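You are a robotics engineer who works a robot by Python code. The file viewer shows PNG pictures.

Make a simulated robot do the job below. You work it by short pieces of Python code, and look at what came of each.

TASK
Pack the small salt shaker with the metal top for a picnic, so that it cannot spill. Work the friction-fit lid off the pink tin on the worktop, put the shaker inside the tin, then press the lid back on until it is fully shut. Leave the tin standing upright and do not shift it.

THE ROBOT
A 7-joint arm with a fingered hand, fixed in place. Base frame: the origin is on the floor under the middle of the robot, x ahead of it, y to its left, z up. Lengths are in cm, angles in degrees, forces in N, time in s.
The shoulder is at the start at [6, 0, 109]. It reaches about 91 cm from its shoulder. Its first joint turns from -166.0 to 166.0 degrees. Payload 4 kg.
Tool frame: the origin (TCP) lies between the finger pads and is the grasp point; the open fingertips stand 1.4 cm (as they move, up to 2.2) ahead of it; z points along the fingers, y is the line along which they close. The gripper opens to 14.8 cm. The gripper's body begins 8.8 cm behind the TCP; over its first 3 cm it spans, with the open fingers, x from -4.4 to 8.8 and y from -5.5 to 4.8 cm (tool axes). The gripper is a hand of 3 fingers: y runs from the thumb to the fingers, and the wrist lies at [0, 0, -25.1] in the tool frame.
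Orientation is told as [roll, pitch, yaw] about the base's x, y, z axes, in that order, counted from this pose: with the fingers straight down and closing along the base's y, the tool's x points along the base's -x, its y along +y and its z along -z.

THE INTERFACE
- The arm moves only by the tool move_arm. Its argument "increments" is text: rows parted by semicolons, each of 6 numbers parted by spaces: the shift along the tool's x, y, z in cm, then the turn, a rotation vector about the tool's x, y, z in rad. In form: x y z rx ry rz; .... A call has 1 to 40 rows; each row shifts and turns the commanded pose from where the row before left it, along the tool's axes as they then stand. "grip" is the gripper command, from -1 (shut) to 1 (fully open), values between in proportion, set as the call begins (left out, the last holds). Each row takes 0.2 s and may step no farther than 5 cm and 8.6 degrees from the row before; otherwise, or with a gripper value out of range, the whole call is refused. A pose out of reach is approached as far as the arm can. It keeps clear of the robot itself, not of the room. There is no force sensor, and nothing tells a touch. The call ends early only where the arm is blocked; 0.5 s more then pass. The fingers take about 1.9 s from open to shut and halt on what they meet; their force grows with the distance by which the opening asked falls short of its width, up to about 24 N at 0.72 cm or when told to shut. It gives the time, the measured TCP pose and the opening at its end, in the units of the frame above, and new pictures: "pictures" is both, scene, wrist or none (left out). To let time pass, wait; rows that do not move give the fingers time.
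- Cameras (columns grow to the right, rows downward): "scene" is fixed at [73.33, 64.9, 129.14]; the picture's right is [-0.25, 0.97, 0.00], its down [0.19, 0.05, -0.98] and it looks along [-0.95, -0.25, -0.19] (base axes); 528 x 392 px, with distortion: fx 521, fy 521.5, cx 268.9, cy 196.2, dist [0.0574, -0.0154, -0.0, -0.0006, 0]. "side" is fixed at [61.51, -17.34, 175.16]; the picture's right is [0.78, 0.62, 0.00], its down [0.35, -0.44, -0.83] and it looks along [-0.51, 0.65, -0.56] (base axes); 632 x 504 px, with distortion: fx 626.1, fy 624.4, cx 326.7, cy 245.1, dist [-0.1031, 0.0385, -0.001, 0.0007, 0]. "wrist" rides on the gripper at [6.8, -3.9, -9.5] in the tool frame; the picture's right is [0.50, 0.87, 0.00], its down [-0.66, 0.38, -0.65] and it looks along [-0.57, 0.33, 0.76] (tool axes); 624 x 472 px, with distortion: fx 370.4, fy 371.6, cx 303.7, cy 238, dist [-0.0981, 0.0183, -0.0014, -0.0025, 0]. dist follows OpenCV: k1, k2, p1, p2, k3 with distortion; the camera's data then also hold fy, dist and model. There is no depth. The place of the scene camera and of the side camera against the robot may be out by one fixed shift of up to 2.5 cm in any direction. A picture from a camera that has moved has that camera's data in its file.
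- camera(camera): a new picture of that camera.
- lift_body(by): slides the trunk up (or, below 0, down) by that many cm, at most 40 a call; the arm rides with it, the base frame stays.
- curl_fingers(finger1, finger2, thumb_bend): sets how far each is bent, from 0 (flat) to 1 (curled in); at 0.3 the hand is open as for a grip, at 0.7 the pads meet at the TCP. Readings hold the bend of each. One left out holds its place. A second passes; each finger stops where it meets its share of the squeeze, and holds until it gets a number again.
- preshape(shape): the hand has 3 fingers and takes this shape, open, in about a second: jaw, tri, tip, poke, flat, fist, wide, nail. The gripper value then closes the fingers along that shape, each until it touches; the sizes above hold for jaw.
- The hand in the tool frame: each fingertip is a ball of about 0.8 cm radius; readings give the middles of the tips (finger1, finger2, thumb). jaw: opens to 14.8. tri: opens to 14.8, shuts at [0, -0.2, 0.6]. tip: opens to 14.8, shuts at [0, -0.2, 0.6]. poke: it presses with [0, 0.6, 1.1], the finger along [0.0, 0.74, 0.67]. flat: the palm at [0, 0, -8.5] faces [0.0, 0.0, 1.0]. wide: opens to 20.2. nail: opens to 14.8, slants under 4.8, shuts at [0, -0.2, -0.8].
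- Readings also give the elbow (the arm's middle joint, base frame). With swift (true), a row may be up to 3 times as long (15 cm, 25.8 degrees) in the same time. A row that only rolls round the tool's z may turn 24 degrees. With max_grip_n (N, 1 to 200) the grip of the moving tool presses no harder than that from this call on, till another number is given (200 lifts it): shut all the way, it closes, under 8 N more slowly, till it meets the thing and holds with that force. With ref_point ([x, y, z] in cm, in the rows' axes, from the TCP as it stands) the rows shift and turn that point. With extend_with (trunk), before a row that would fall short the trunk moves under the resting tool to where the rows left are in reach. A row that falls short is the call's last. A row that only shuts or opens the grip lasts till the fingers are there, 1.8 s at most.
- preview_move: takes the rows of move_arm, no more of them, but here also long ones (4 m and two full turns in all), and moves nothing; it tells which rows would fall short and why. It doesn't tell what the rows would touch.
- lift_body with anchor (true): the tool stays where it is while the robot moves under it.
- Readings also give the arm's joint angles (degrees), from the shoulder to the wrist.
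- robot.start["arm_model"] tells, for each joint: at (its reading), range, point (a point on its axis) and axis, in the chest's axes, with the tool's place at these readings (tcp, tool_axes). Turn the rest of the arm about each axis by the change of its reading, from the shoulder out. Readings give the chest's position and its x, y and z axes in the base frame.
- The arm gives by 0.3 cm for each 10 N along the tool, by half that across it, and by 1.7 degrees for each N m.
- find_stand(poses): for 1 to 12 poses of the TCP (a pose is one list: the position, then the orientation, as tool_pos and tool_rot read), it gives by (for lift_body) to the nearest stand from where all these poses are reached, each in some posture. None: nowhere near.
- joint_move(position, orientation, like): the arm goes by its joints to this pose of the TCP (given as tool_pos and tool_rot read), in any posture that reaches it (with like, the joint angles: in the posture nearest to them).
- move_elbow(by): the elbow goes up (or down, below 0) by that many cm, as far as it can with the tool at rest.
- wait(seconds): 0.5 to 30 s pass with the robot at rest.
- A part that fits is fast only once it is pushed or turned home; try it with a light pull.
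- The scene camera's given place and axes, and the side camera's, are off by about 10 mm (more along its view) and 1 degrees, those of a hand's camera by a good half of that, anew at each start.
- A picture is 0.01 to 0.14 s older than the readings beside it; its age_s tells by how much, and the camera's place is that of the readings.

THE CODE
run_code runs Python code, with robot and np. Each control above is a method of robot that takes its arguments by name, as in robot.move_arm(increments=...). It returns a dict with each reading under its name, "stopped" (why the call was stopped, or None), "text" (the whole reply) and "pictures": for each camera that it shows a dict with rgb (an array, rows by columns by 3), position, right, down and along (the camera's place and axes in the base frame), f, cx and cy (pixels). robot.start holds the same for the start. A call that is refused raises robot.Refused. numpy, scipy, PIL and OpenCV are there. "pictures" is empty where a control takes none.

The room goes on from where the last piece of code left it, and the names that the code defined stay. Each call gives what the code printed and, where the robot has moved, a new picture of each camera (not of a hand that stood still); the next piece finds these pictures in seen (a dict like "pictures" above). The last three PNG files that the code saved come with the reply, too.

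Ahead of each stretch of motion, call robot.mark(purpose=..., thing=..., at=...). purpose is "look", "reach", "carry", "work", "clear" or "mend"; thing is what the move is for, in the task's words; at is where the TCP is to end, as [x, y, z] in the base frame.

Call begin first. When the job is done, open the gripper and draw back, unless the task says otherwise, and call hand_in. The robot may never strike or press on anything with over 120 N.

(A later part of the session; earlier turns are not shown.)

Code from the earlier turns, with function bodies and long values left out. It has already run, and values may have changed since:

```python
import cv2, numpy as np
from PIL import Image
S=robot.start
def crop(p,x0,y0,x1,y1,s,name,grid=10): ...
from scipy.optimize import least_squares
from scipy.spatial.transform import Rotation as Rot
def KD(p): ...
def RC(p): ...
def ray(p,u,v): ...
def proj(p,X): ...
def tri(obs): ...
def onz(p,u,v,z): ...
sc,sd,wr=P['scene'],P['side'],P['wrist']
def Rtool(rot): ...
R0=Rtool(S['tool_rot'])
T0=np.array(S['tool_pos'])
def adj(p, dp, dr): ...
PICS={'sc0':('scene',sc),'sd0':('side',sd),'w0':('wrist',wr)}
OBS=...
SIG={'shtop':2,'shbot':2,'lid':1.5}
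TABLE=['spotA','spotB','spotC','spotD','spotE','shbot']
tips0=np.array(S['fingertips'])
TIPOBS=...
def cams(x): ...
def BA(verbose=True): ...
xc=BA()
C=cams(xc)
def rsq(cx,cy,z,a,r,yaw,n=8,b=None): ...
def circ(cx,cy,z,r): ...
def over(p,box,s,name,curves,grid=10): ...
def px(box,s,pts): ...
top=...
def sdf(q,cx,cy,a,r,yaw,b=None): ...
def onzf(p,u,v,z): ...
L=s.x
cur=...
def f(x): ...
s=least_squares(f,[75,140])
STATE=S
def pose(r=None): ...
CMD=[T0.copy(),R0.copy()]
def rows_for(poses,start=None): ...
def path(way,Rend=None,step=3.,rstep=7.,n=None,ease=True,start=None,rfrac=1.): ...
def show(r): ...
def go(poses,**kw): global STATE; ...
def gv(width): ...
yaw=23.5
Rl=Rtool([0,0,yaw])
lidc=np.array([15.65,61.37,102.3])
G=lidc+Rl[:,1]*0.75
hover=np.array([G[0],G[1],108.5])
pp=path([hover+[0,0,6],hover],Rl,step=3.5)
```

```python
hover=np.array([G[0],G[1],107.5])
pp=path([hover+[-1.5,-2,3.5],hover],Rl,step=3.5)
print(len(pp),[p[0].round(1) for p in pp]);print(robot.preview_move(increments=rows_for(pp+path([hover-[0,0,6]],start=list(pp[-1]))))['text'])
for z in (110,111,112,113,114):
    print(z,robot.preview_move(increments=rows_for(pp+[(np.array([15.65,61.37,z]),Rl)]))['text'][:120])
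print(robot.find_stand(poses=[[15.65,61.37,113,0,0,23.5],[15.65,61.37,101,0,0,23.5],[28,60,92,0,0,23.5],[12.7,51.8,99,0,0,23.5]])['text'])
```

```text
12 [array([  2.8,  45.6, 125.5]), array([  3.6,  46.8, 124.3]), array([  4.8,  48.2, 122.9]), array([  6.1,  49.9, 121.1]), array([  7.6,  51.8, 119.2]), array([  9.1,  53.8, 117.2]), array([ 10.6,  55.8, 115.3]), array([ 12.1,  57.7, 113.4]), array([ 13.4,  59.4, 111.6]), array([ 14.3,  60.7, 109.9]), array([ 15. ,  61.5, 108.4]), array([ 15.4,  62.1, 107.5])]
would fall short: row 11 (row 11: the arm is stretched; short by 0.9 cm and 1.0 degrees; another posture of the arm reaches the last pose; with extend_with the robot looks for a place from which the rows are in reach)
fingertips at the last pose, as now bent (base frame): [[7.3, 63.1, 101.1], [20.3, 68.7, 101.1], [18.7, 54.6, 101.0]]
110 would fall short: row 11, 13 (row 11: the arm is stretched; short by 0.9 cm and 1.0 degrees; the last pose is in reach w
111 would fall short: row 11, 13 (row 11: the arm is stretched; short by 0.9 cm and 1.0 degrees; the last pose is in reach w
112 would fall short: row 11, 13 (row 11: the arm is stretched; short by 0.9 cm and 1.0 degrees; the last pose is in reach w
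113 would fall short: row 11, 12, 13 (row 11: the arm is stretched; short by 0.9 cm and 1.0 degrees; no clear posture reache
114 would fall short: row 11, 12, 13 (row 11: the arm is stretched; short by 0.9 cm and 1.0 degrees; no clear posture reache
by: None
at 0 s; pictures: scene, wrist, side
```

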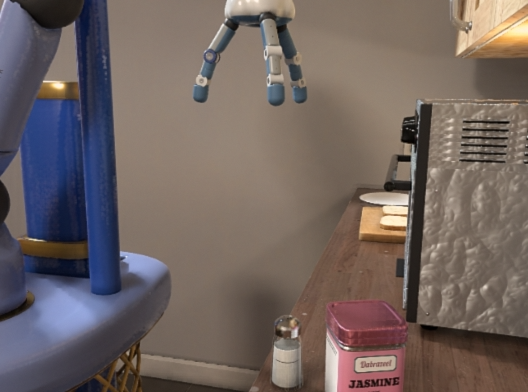

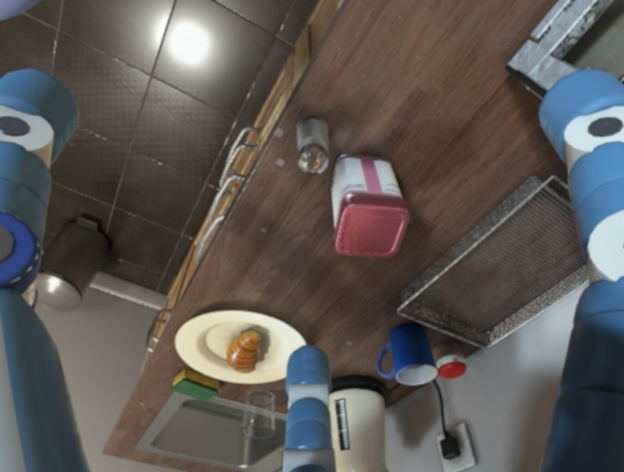

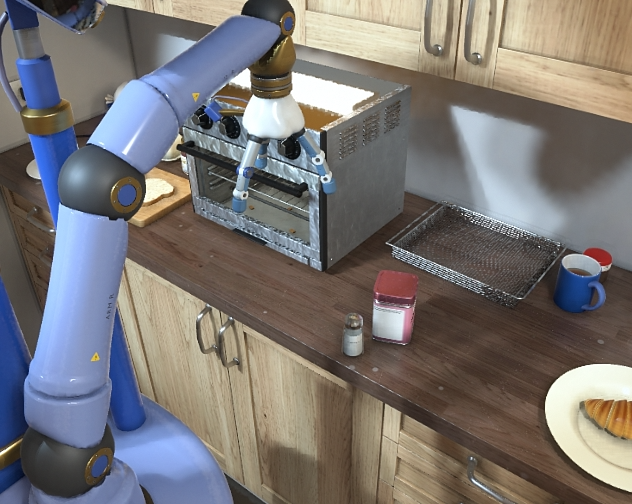

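```python
robot.mark(purpose='reach',thing='lid of the pink tin',at=[round(float(v),1) for v in hover])
r=robot.lift_body(by=6.2,anchor=True);STATE=r;print(r['text'])
CMD[:]=list(pose(r))
hover=np.array([G[0],G[1],107.0])
pp=path([hover+[-1.5,-2,4],hover],Rl,step=3.5)
print(robot.preview_move(increments=rows_for(pp+path([hover-[0,0,6]],start=list(pp[-1]))))['text'])
for z in (111,112,113):
    print(z,robot.preview_move(increments=rows_for(pp+[(np.array([15.65,61.37,z]),Rl)]))['text'][:120])
```

```text
time: 1.6
tool_pos: [2.24, 44.92, 126.13]
tool_rot: [-0.2, 0.0, 0.2]
gripper_width: 14.76
shape: jaw
bend: [0.3, 0.3, 0.3]
fingertips: [[7.14, 4.1, 0.64], [-7.07, 4.12, 0.65], [-0.02, -8.23, 0.54]]
joint angles: [-102.9, 16.5, -11.2, 71.6, 3.1, 92.2, 2.2]
elbow: [3.69, 12.71, 146.15]
trunk travel left (down, up): [-58.7, 0.3]
chest position: [0.07, -0.09, 115.01]
chest axes: [[1.0, 0.0, 0.0001], [0.0, 1.0, -0.0001], [-0.0001, 0.0001, 1.0]]
every row is in reach
fingertips at the last pose, as now bent (base frame): [[7.4, 63.1, 100.6], [20.4, 68.7, 100.7], [18.8, 54.6, 100.6]]
111 every row is in reach
fingertips at the last pose, as now bent (base frame): [[7.6, 62.4, 110.6], [20.7, 68.0, 110.7], [
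112 every row is in reach
fingertips at the last pose, as now bent (base frame): [[7.6, 62.4, 111.6], [20.7, 68.0, 111.7], [
113 every row is in reach
fingertips at the last pose, as now bent (base frame): [[7.6, 62.4, 112.6], [20.7, 68.0, 112.7], [
at 2 s; pictures: scene, wrist, side
```

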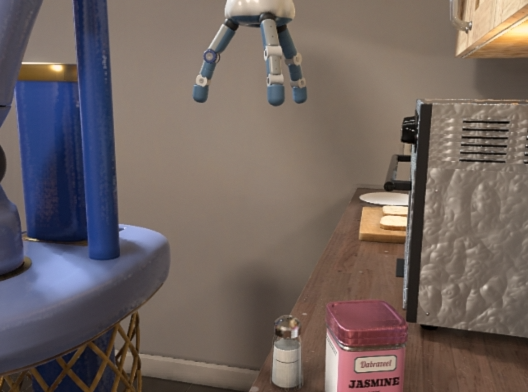

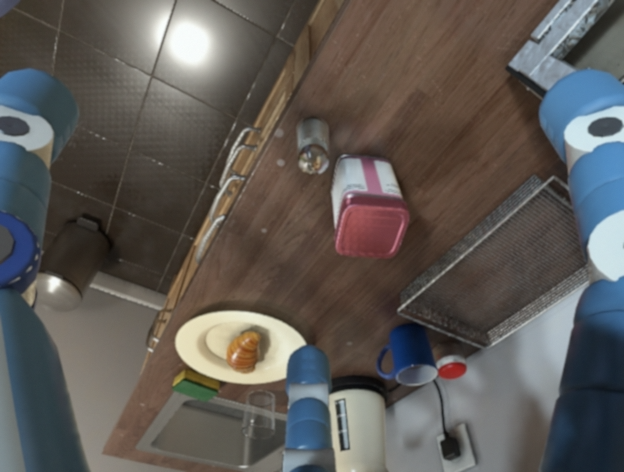

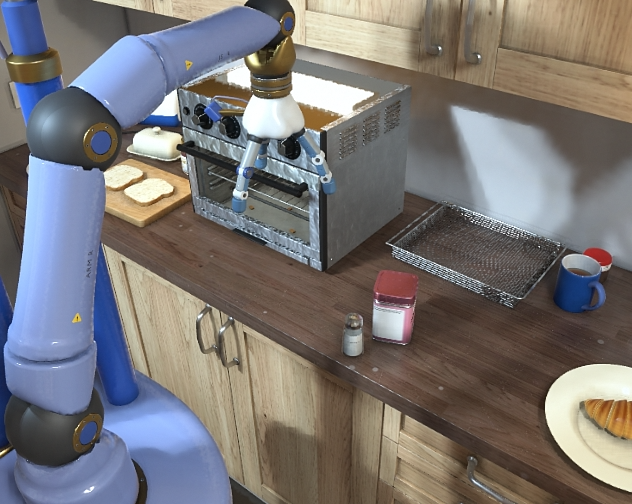

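```python
robot.mark(purpose='reach',thing='lid of the pink tin',at=[round(float(v),1) for v in hover])
r1=go(pp,grip=gv(11.8))
```

```text
{'stopped': None, 'time': 4.4, 'tool_pos': [15.3, 62.1, 107.27], 'tool_rot': [-0.1, 0.2, 23.2], 'gripper_width': 11.53, 'bend': [0.38, 0.38, 0.39], 'fingertips': [[5.79, 3.37, 0.62], [-5.79, 3.27, 0.49], [0.01, -6.77, 0.62]], 'joint angles': [-83.1, 57.7, -5.8, 35.2, 5.0, 87.5, -33.5], 'elbow': [10.01, 29.99, 130.09]}
at 4 s; pictures: scene, wrist, side
```

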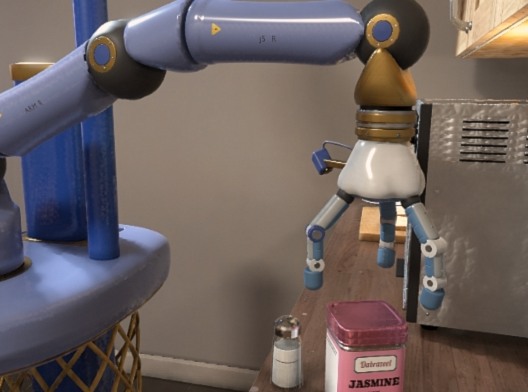

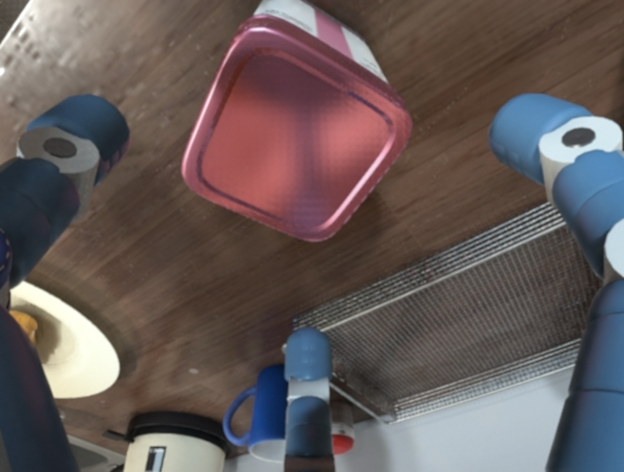

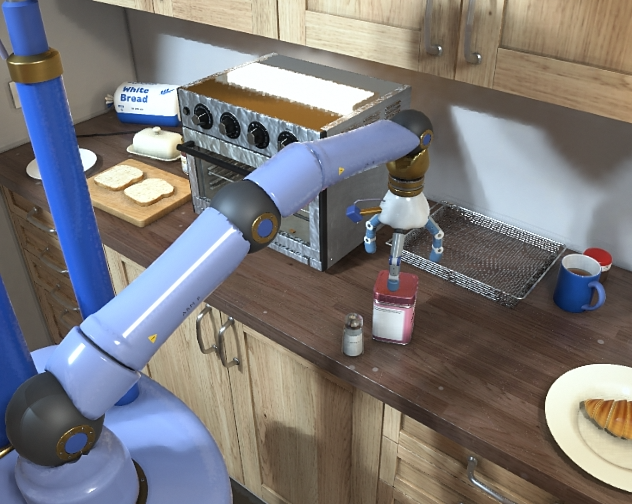

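```python
P1=seen
PICS.update({'sc1':('scene',P1['scene']),'sd1':('side',P1['side']),'w1':('wrist',P1['wrist'])})
C=cams(xc)
T1,R1=pose(r1);tips1=np.array(r1['fingertips'])
W=T1+tips1@R1.T
def cross(w,d=.3): return np.array([w+[d,0,0],w-[d,0,0],w,w+[0,d,0],w-[0,d,0],w,w+[0,0,d],w-[0,0,d]])
cur=[rsq(L[0],L[1],L[2],L[3],L[4],L[5],b=L[6]),rsq(L[0],L[1],L[2]-1.6,L[3],L[4],L[5],b=L[6])]+[cross(w) for w in W]
over(C['sc1'],(290,180,460,360),6,'a.png',cur);over(C['sd1'],(350,200,460,320),9,'b.png',cur);over(C['w1'],(160,0,430,260),4,'c.png',cur)
print(proj(C['w1'],W),P1['wrist']['position'])
```

```text
[[514.49819058 143.20018467]
 [306.50903859 347.50236086]
 [102.69836221 139.31099831]] [ 10.78  55.66 116.6 ]
at 4 s; pictures: a.png, b.png, c.png
```

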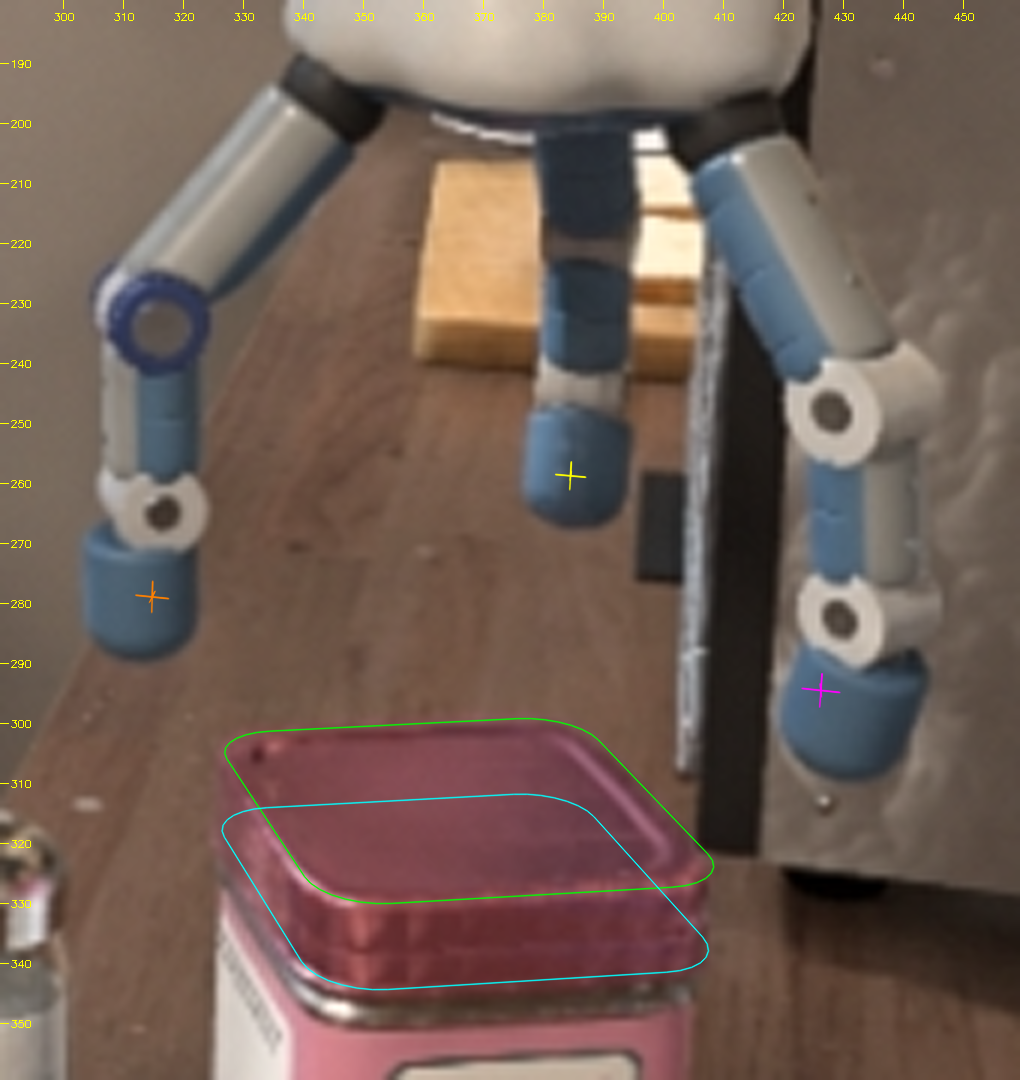

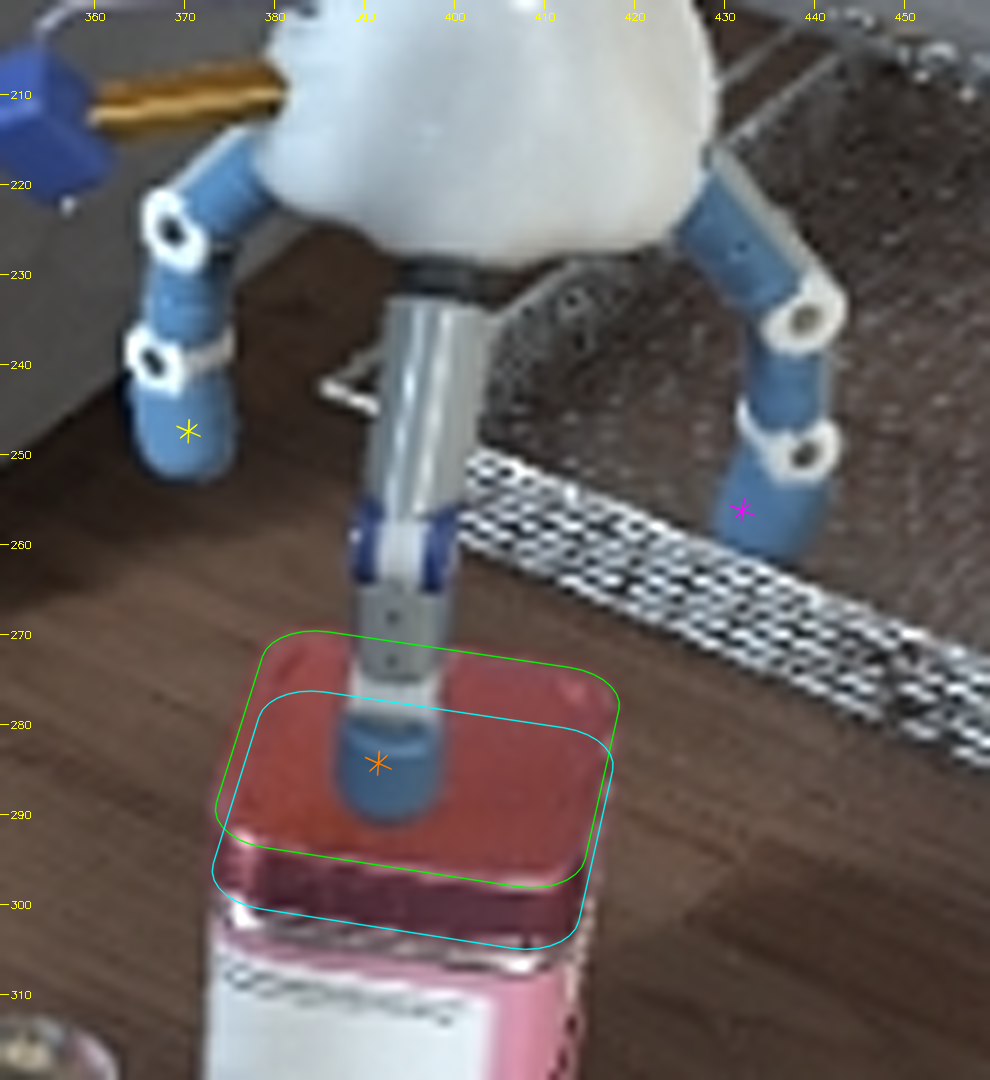

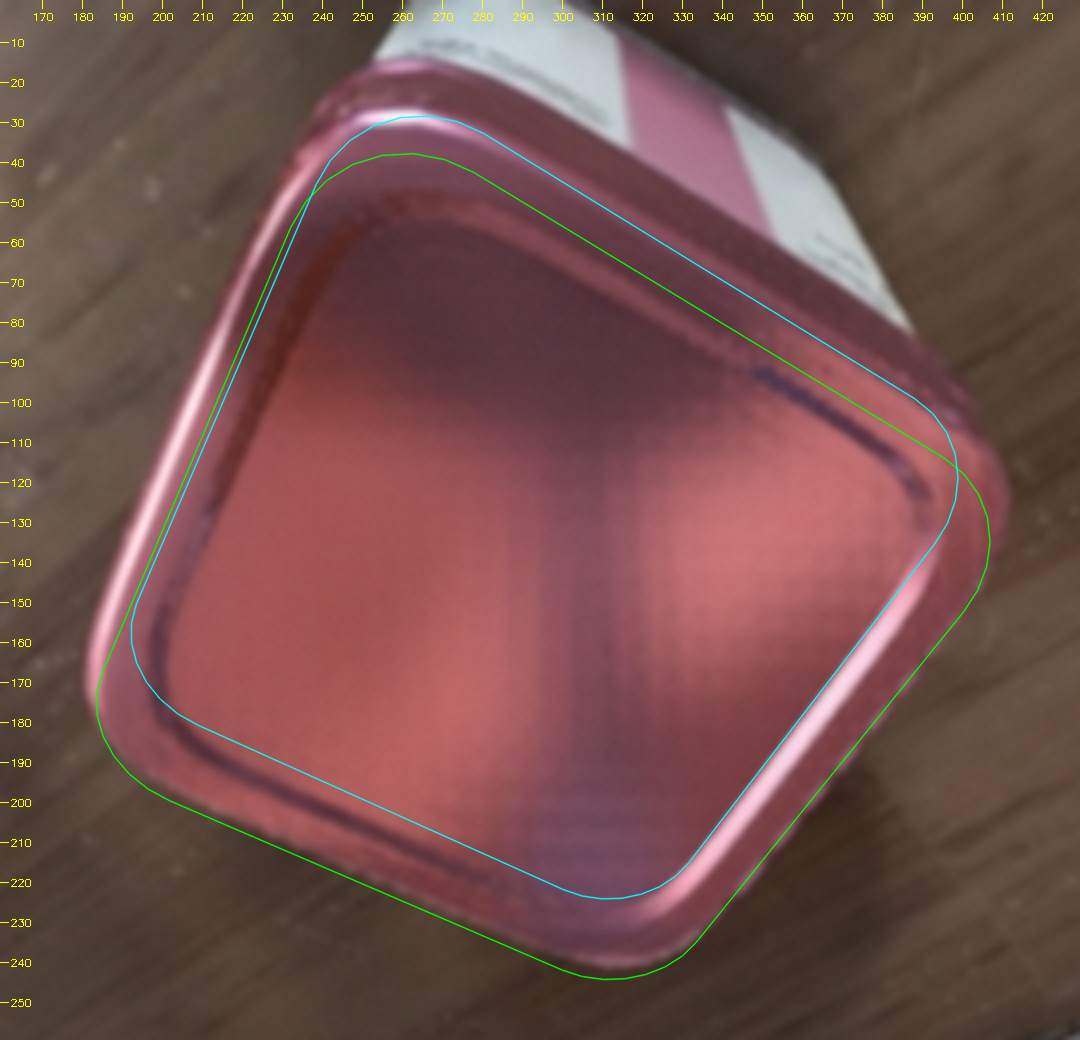

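```python
rc=robot.camera(camera='wrist');print(rc['text']);pw=rc['pictures']['wrist'];print({k:v for k,v in pw.items() if k!='rgb'})
print({k:v for k,v in P1['wrist'].items() if k!='rgb'})
print(R1.T@(pw['position']-T1),R0.T@(wr['position']-T0))
crop(P1['wrist'],160,0,430,260,4,'a.png')
crop(P1['wrist'],160,180,624,472,2.5,'b.png',grid=20)
```

```text
taken
{'position': array([ 10.78,  55.66, 116.6 ]), 'right': array([-0.7999,  0.6002,  0.0013]), 'down': array([0.4565, 0.6069, 0.6506]), 'along': array([ 0.3898,  0.5209, -0.7594]), 'f': 370.4, 'cx': 303.7, 'cy': 238.0, 'fy': 371.6, 'dist': array([-0.0981,  0.0183, -0.0014, -0.0025,  0.    ]), 'model': 'radial', 'age_s': 0.051}
{'position': array([ 10.78,  55.66, 116.6 ]), 'right': array([-0.7999,  0.6002,  0.0013]), 'down': array([0.4565, 0.6069, 0.6506]), 'along': array([ 0.3898,  0.5209, -0.7594]), 'f': 370.4, 'cx': 303.7, 'cy': 238.0, 'fy': 371.6, 'dist': array([-0.0981,  0.0183, -0.0014, -0.0025,  0.    ]), 'model': 'radial', 'age_s': 0.051}
[ 6.72400464 -4.1548509  -9.29934813] [ 6.53395779 -4.00391324 -9.56302642]
at 4 s; pictures: a.png, b.png
```

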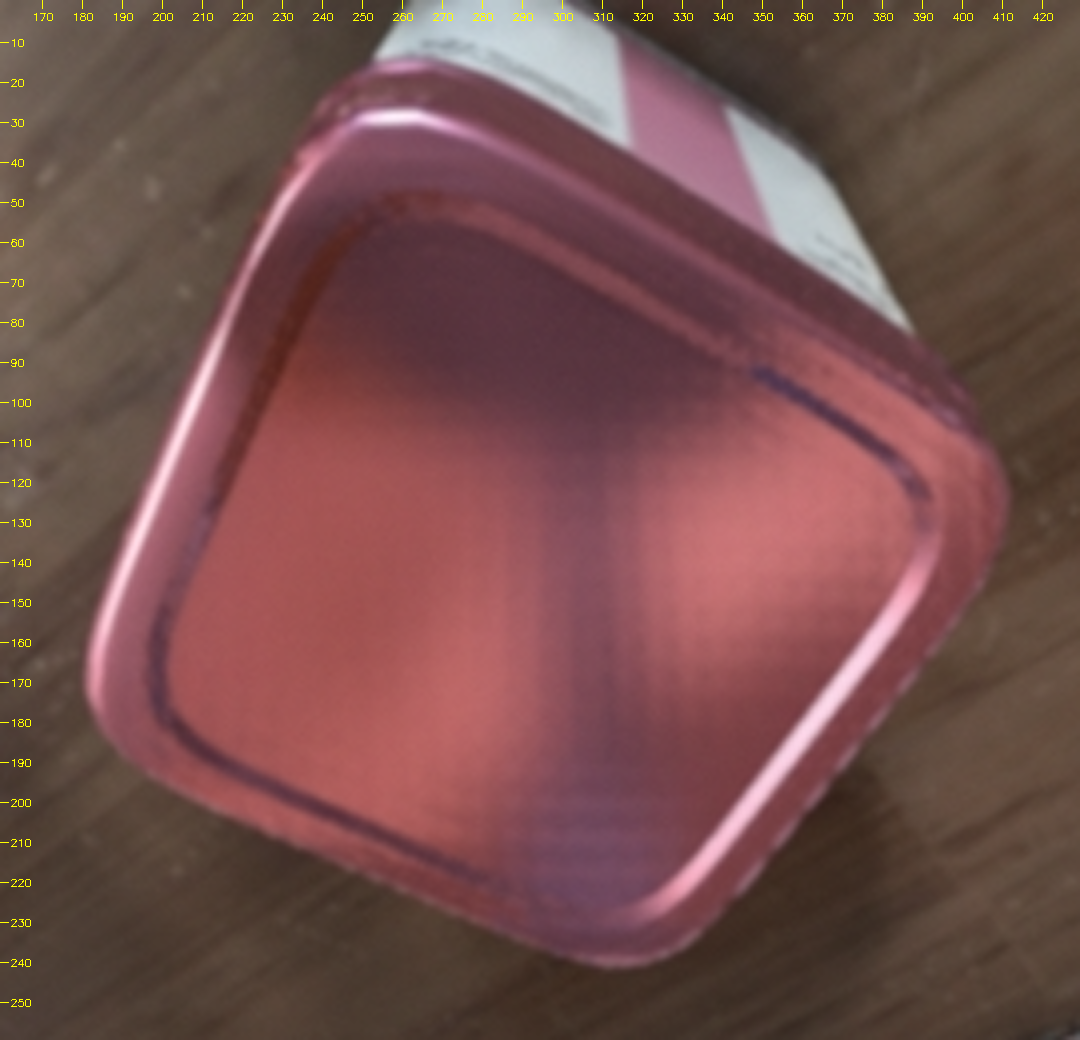

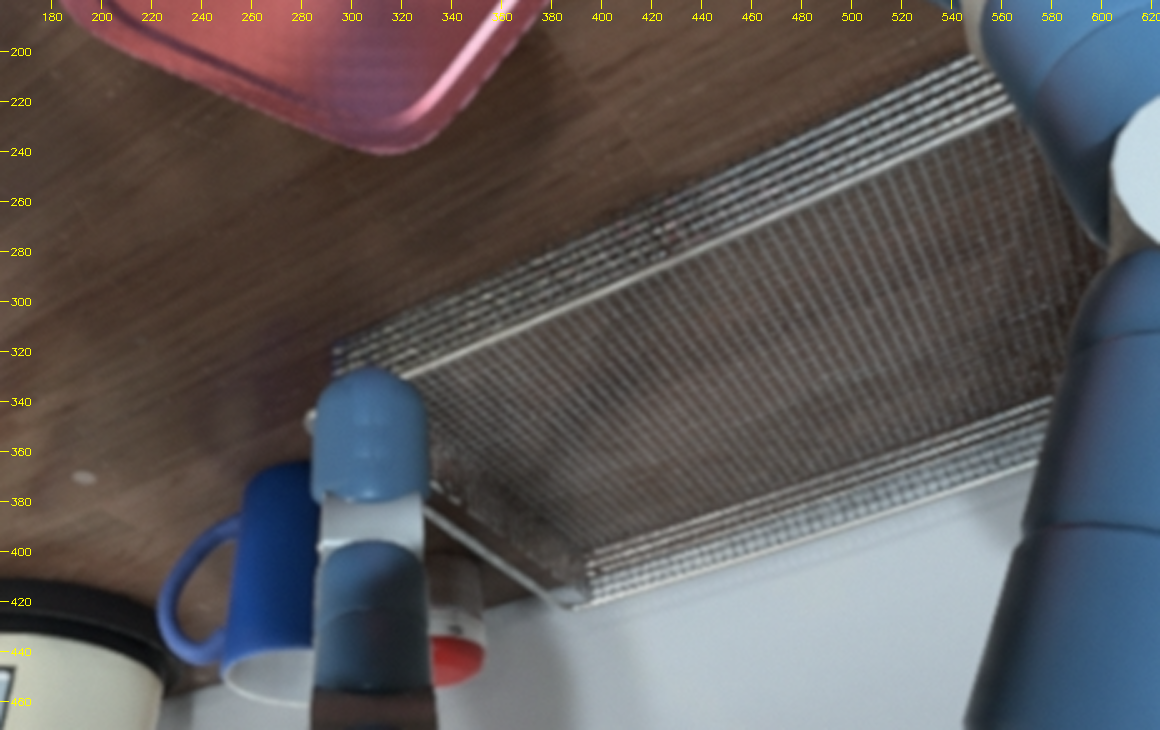

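```python
MOUNT=np.array([6.75,-3.95,-9.47])
def wavg(p,r,cmd=None):
    T,R=pose(r);q=dict(p);ps=[np.array(p['position']),T+R@MOUNT]
    q['position']=np.mean(ps,0);return q
PICS={'sc0':('scene',sc),'sd0':('side',sd),'w0':('wrist',wavg(wr,S)),'w1':('wrist',wavg(P1['wrist'],r1))}
OBS['spotD']['w1']=(193.2,370.3);OBS['trayB']['w1']=(283,347.5);OBS['trayC']['w1']=(386.5,422.5)
OBS.pop('lid',None);SIG['trayB']=1.2;SIG['trayC']=1.2
TIPOBS=[(T0,R0,tips0,{'sc0':[(299.4,95.6),(275.6,97),(200,94.2)],'sd0':[(260.3,162),(329,187.3),(238.7,205.5)],'w0':[(578,110),(307.5,365.5),(38,108)]}),
        (T1,R1,tips1,{'sc0':[(385.5,259),(430.3,298.3),(312.7,280)],'sd0':[(369.8,247.5),(434.7,256.3),(392.4,285.2)],'w1':[(525,133),(307,350),(92,132)]})]
top['w1']=px((160,0),4,[(370,116),(420,118),(600,213),(780,322),(960,425),(1008,490),(985,580),(870,730),(745,890),(690,942),(620,968),(540,948),(400,885),(250,820),(150,773),(100,730),(86,680),(115,570),(200,375),(280,200),(320,145)])
bot={'w1':px((160,0),4,[(400,59),(470,75),(620,148),(780,243),(900,325),(345,80)]),
     'sc0':px((255,285),6,[(500,325),(560,362),(700,360),(850,348),(905,335),(460,275)]),
     'w0':px((275,100),6,[(470,558),(600,568),(740,588)])}
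base={'sd0':px((325,255),8,[(385,675),(450,692),(560,710),(640,722),(680,702)]),'w0':px((275,100),6,[(410,322),(520,330),(650,345),(375,345)])}
def cams(x,wn=None):
    out={};j=0
    for n,(k,p) in PICS.items():
        i={'scene':3,'side':9,'wrist':15}[k]
        dp,dr=x[i:i+3],x[i+3:i+6]
        if k=='wrist' and wn is not None: dp=dp+wn[j,:3];dr=dr+wn[j,3:];j+=1
        q=adj(p,dp,dr)
        if k!='wrist': q['position']=q['position']+x[:3]
        out[n]=q
    return out
def onzs(p,uvs,z):
    K,D=KD(p);q=cv2.undistortPointsIter(np.array(uvs,float)[:,None],K,D,None,None,(3,30,1e-9))[:,0]
    d=np.c_[q,np.ones(len(q))]@RC(p);o=np.array(p['position']);return o+d*((z-o[2])/d[:,2])[:,None]
def BA(extra=None,e0=[]):
    names=list(OBS);nw=sum(k=='wrist' for k,p in PICS.values());ne=len(e0)
    C0=cams(xc)
    X0=[tri([(C0[n],*uv) for n,uv in OBS[m].items()])[0] for m in names]
    x0=np.r_[xc[:24],15.6,61.4,102.3,3.75,1.2,23.5,1.6,3.7,e0,np.zeros(6*nw),np.ravel(X0)];o=32+ne+6*nw
    def res(x):
        wn=x[32+ne:o].reshape(-1,6);C=cams(x,wn);r=[x[:3]/1.4,(wn[:,:3]/.1).ravel(),(wn[:,3:]/np.radians(.15)).ravel()]
        for i,s in((3,1),(9,1),(15,.55)):
            r+= [x[i:i+3]/(s*np.array([.6,.6,.9])),x[i+3:i+6]/(s*np.radians(.7))]
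        r.append(x[21:23]/.3)
        X=x[o:].reshape(-1,3)
        for m,Xi in zip(names,X):
            for n,uv in OBS[m].items(): r.append((proj(C[n],Xi)[0]-uv)/SIG.get(m,.7))
            if m in TABLE: r.append([(Xi[2]-x[23])/(.3 if m=='shbot' else .05)])
        for T,R,tp,ob in TIPOBS:
            rad=tp*np.array([1,1,0]);rad/=np.linalg.norm(rad,axis=1)[:,None]
            W=T+(tp+rad*x[21]+np.array([0,0,x[22]]))@R.T
            for n,uvs in ob.items():
                for w,uv in zip(W,uvs):
                    if uv is not None: r.append((proj(C[n],w)[0]-uv)/(1.3 if n[0]=='s' else 6))
        cx,cy,z,a,rr,yw,h,ab=x[24:32]
        for D,zz,aa in((top,z-.08,a-.03),(bot,z-h,a),(base,x[23]+.1,ab)):
            for n,uvs in D.items(): r.append(sdf(onzs(C[n],uvs,zz),cx,cy,aa,rr,yw)/{'sc0':.2,'sd0':.2,'w0':.15}.get(n,.07))
        if extra: r+=extra(x,C,x[32:32+ne])
        return np.concatenate(r)
    s=least_squares(res,x0,loss='soft_l1',f_scale=2)
    x=s.x;sg=np.sqrt(np.diag(np.linalg.inv(s.jac.T@s.jac)))
    print('cost',s.cost,len(s.fun));print('shift',x[:3].round(2))
    for k,i in(('scene',3),('side',9),('wrist',15)):print(k,x[i:i+3].round(2),np.degrees(x[i+3:i+6]).round(2))
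    print('tipoff',x[21:23].round(2),'table',x[23].round(2),sg[23].round(2));print('lid',x[24:32+ne].round(2),sg[24:32+ne].round(2))
    C=cams(x,x[32+ne:o].reshape(-1,6))
    for j,m in enumerate(names):
        if m[:2]=='sh':print(m,x[o+3*j:o+3+3*j].round(2))
    return x,C
xc,C=BA()
L=xc[24:32]
cur=[rsq(L[0],L[1],L[2],L[3],L[4],L[5]),rsq(L[0],L[1],L[2]-L[6],L[3],L[4],L[5]),rsq(L[0],L[1],xc[23],L[7],L[4],L[5])]
over(C['sc0'],(255,285,425,392),6,'a.png',cur);over(C['w1'],(160,0,430,260),4,'c.png',cur)
```

```text
cost 29.804734384270983 233
shift [-1.18 -0.28 -2.01]
scene [ 0.12 -0.19  1.88] [ 0.43 -0.11  0.85]
side [ 0.33  0.5  -0.03] [ 0.26 -0.39 -0.28]
wrist [-0.06 -0.24  0.52] [ 0.22 -0.01  0.08]
tipoff [ 0.11 -0.38] table 91.43 0.33
lid [ 15.47  61.21 102.97   3.75   1.3   23.64   1.83   3.7 ] [0.08 0.07 0.3  0.03 0.09 0.57 0.07 0.07]
shtop [12.59 51.8  99.87]
shbot [12.55 51.87 91.58]
at 4 s; pictures: a.png, c.png
```

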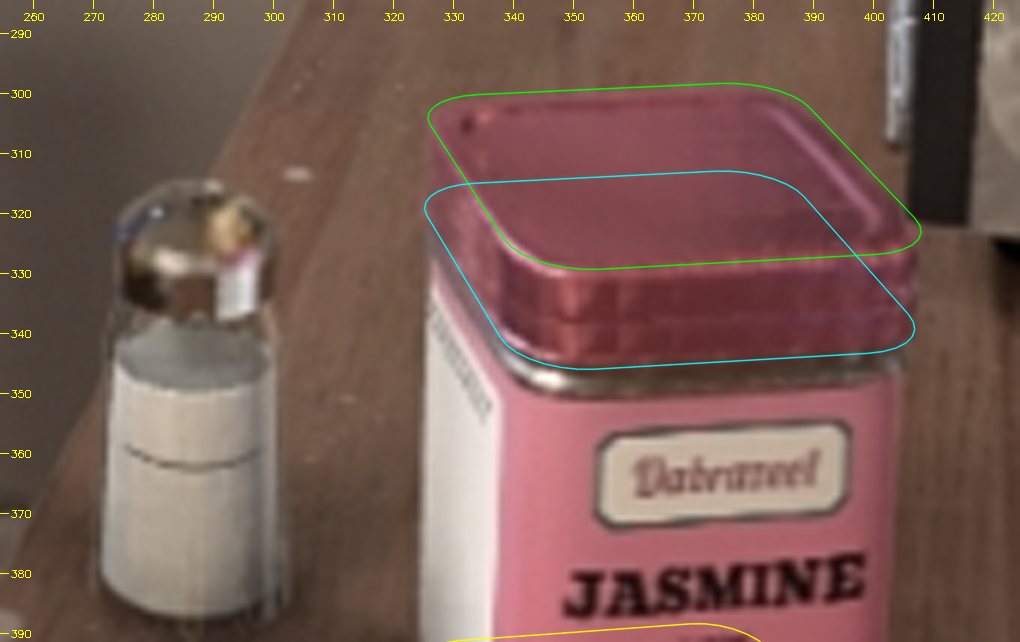

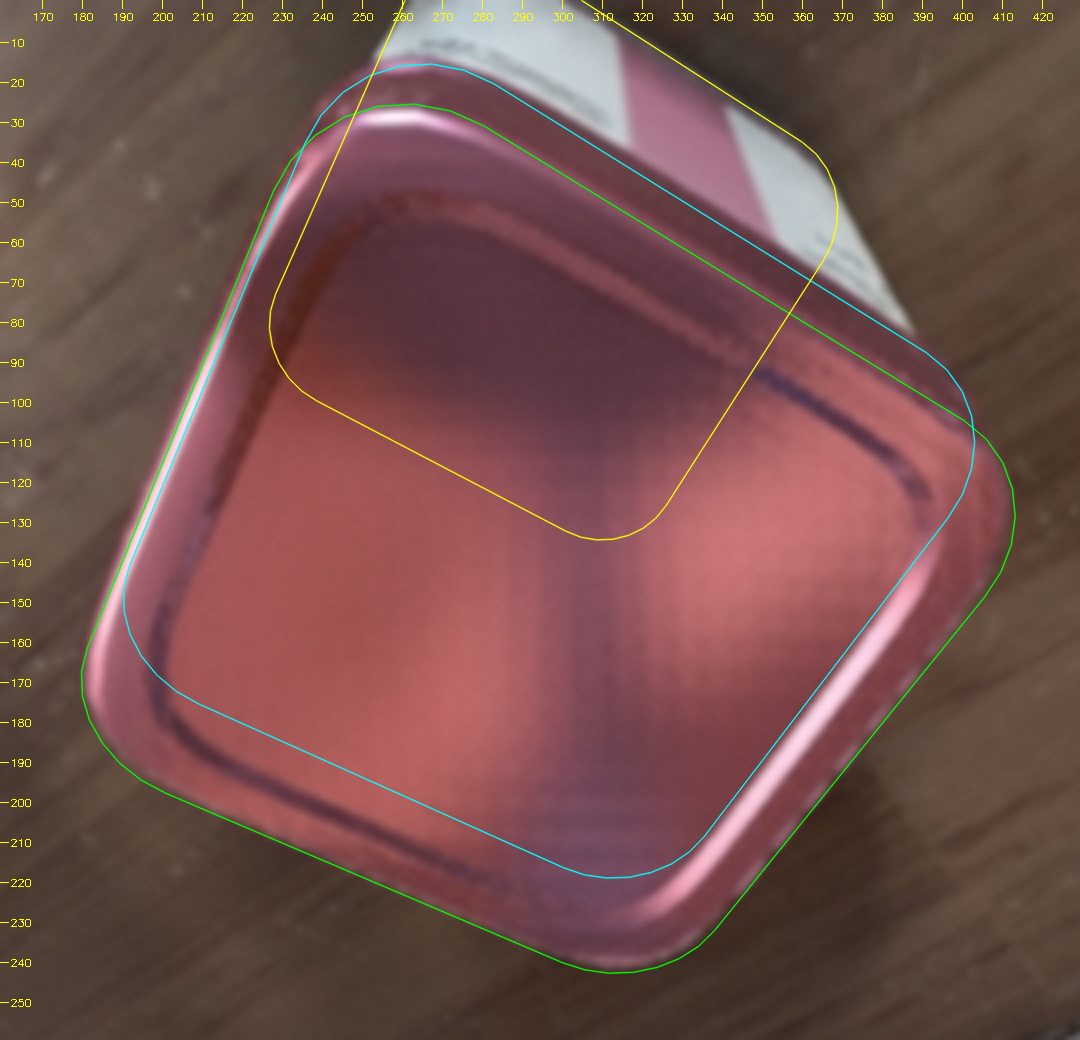

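```python
yaw=23.6;Rl=Rtool([0,0,yaw]);lidc=np.array([15.47,61.21,102.85])
G=lidc+Rl[:,1]*0.6;G[2]=102.65
CMD[:]=[(CMD[0]+T1)/2,CMD[1]]
robot.mark(purpose='reach',thing='lid of the pink tin',at=G.round(1).tolist())
r2=go(path([G],Rl,n=4))
print(G)
P2={k:robot.camera(camera=k)['pictures'][k] for k in('scene','side','wrist')}
crop(P2['scene'],290,220,460,392,6,'a.png');crop(P2['side'],350,230,460,350,9,'b.png')
```

```text
{'stopped': None, 'time': 5.5, 'tool_pos': [15.37, 61.85, 102.67], 'tool_rot': [0.0, 0.1, 23.2], 'gripper_width': 11.53, 'bend': [0.38, 0.38, 0.39], 'fingertips': [[5.79, 3.37, 0.62], [-5.79, 3.27, 0.49], [0.01, -6.77, 0.62]], 'joint angles': [-83.4, 56.7, -5.4, 45.0, 4.7, 78.6, -33.7], 'elbow': [9.66, 30.08, 130.31]}
[ 15.22979058  61.75981764 102.65      ]
at 6 s; pictures: scene, wrist, side, a.png, b.png
```

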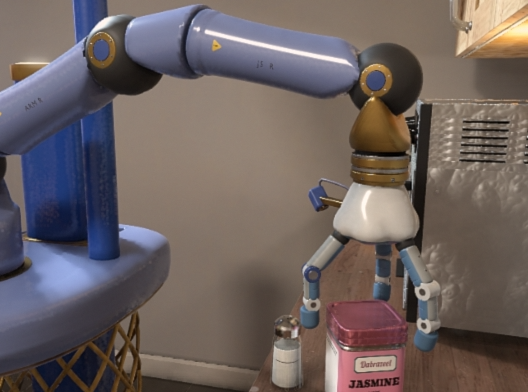

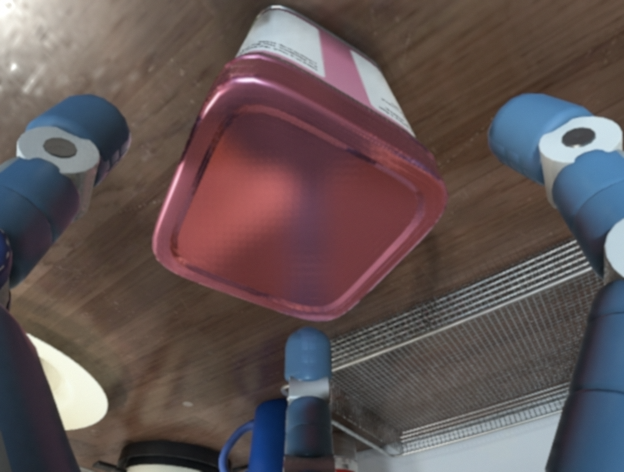

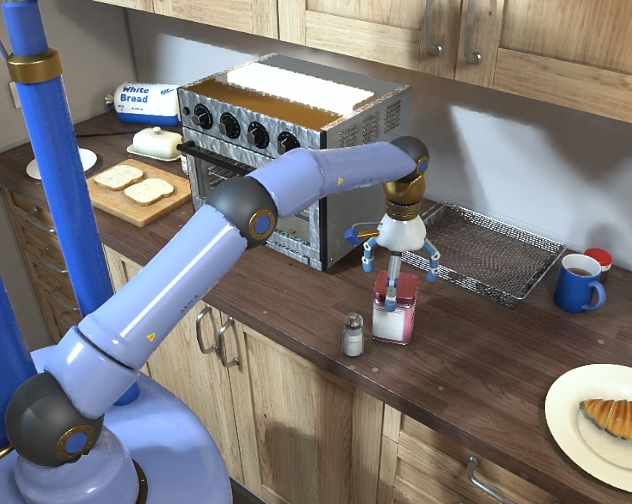

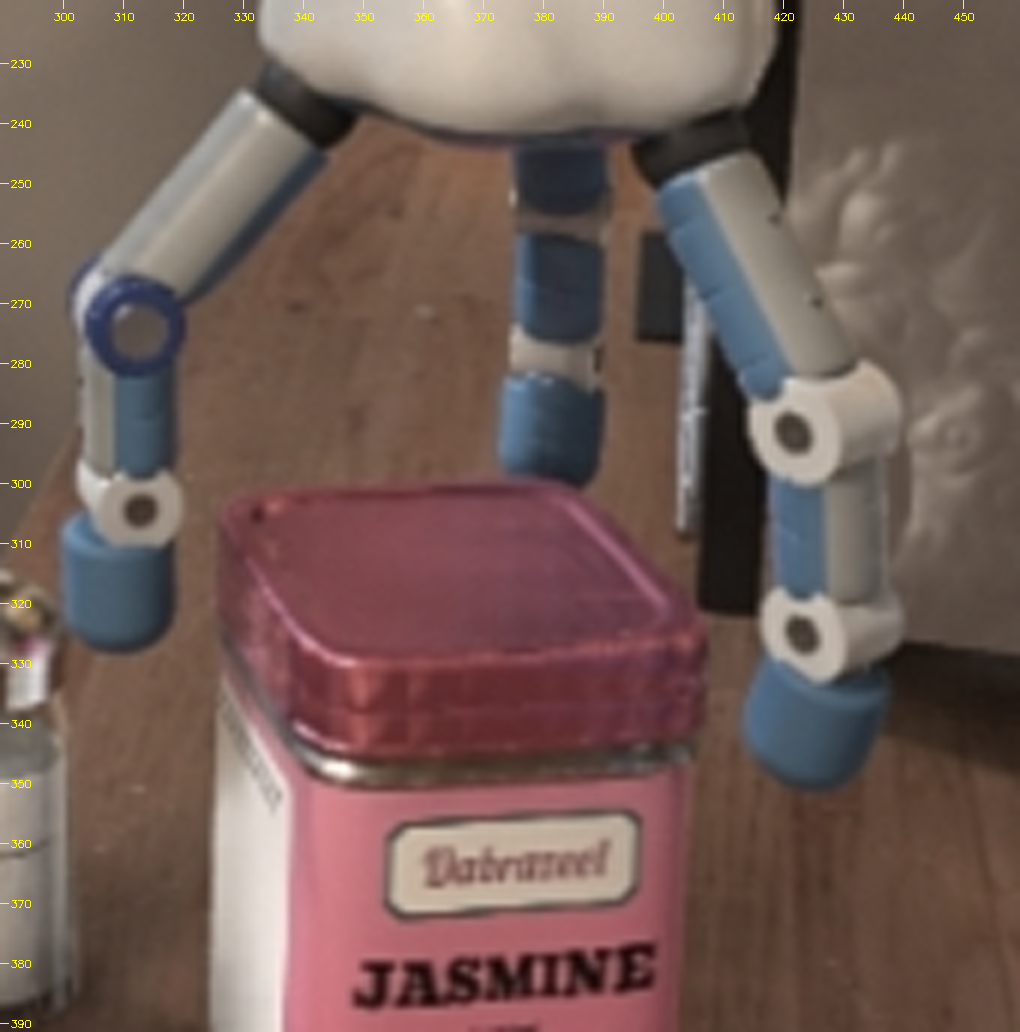

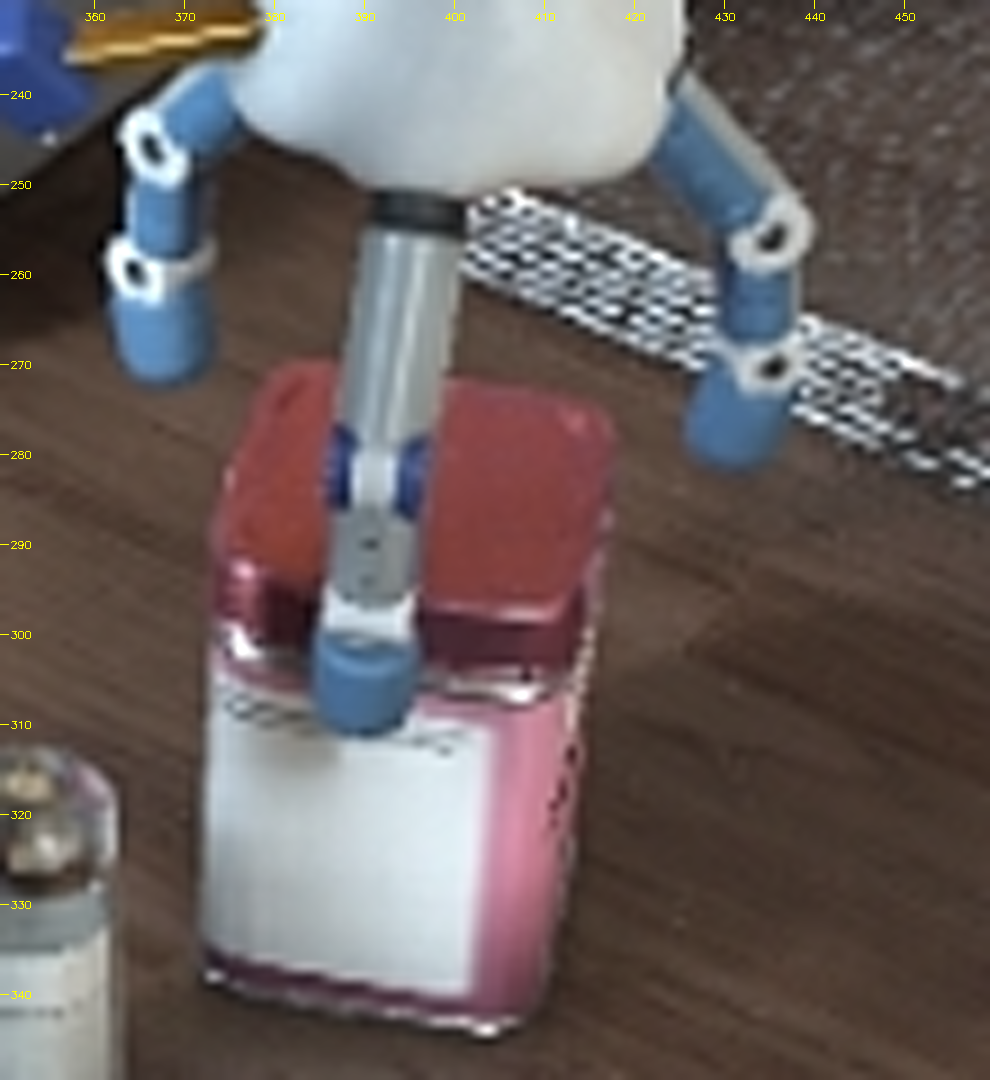

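```python
T2,R2=pose(r2)
def wcam(p,r): return adj(wavg(p,r),xc[15:18],xc[18:21])
w2=wcam(P2['wrist'],r2)
over(w2,(130,0,470,340),3,'c.png',cur,grid=20)
W=T2+np.array(r2['fingertips'])@R2.T
for n,obs in(('f1',[(381.5,292.3),(367.5,267)]),('f2',[(425.3,340.5),(431.5,276.5)]),('th',[(309,319.3),(390.3,306)])):
    print(n,tri([(C['sc0'],*obs[0]),(C['sd0'],*obs[1])]))
print(W.round(2))
```

```text
f1 (array([  8.23,  62.58, 102.62]), [0.1, 0.1])
f2 (array([ 19.36,  67.41, 102.51]), [0.02, 0.02])
th (array([ 18.03,  55.43, 102.58]), [0.02, 0.02])
[[  8.72  62.67 102.06]
 [ 19.4   67.14 102.17]
 [ 18.03  55.62 102.05]]
at 6 s; pictures: c.png
```

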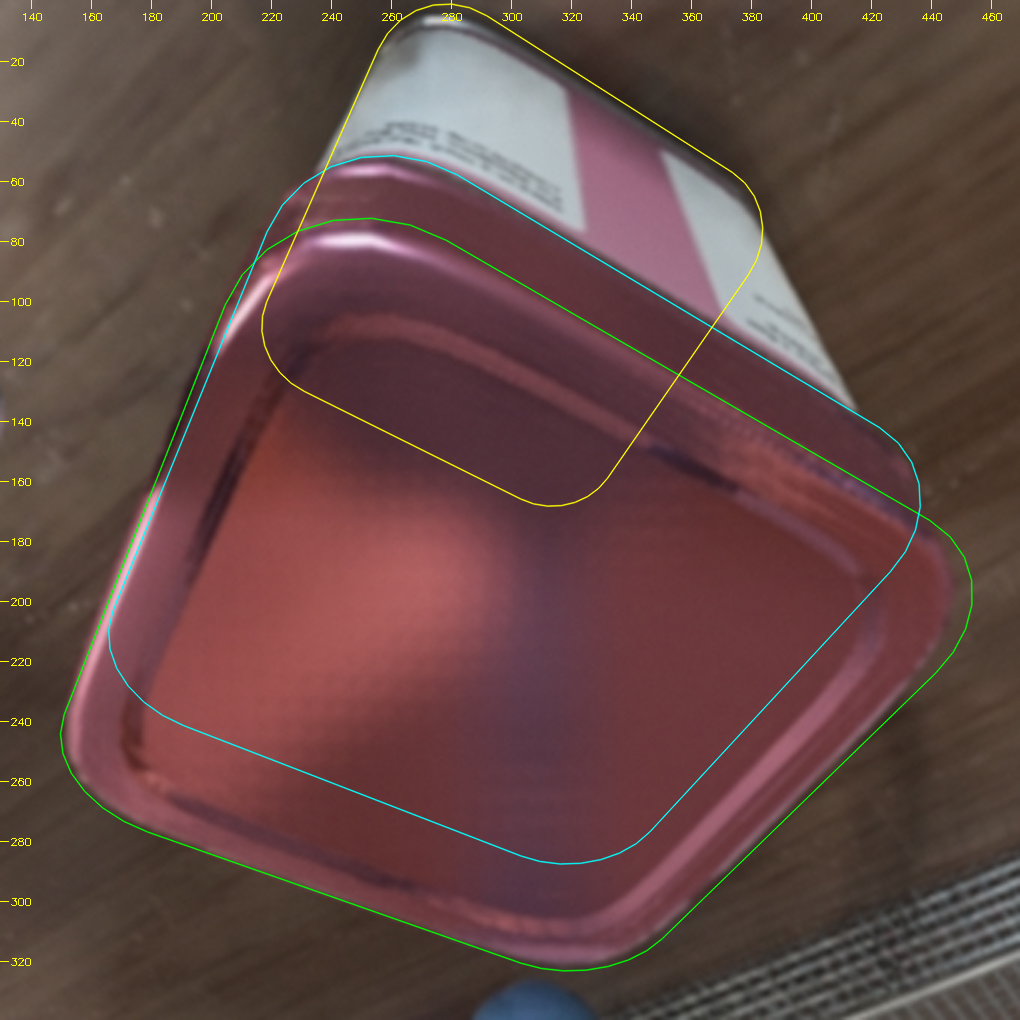

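```python
robot.mark(purpose='reach',thing='lid of the pink tin',at=G.round(1).tolist())
r3=go([(CMD[0].copy(),CMD[1].copy())],grip=-1,max_grip_n=18)
P3={k:robot.camera(camera=k)['pictures'][k] for k in('scene','side','wrist')}
crop(P3['scene'],290,220,460,392,6,'a.png');crop(P3['side'],350,230,460,350,9,'b.png')
```

```text
{'stopped': None, 'time': 7.5, 'tool_pos': [15.37, 61.86, 102.62], 'tool_rot': [-0.1, 0.1, 23.2], 'gripper_width': 8.5, 'bend': [0.48, 0.48, 0.46], 'fingertips': [[4.4, 2.37, 0.57], [-4.18, 2.37, 0.63], [0.11, -5.18, 0.62]], 'joint angles': [-83.4, 56.7, -5.4, 45.0, 4.7, 78.5, -33.7], 'elbow': [9.66, 30.08, 130.31]}
at 8 s; pictures: scene, wrist, side, a.png, b.png
```

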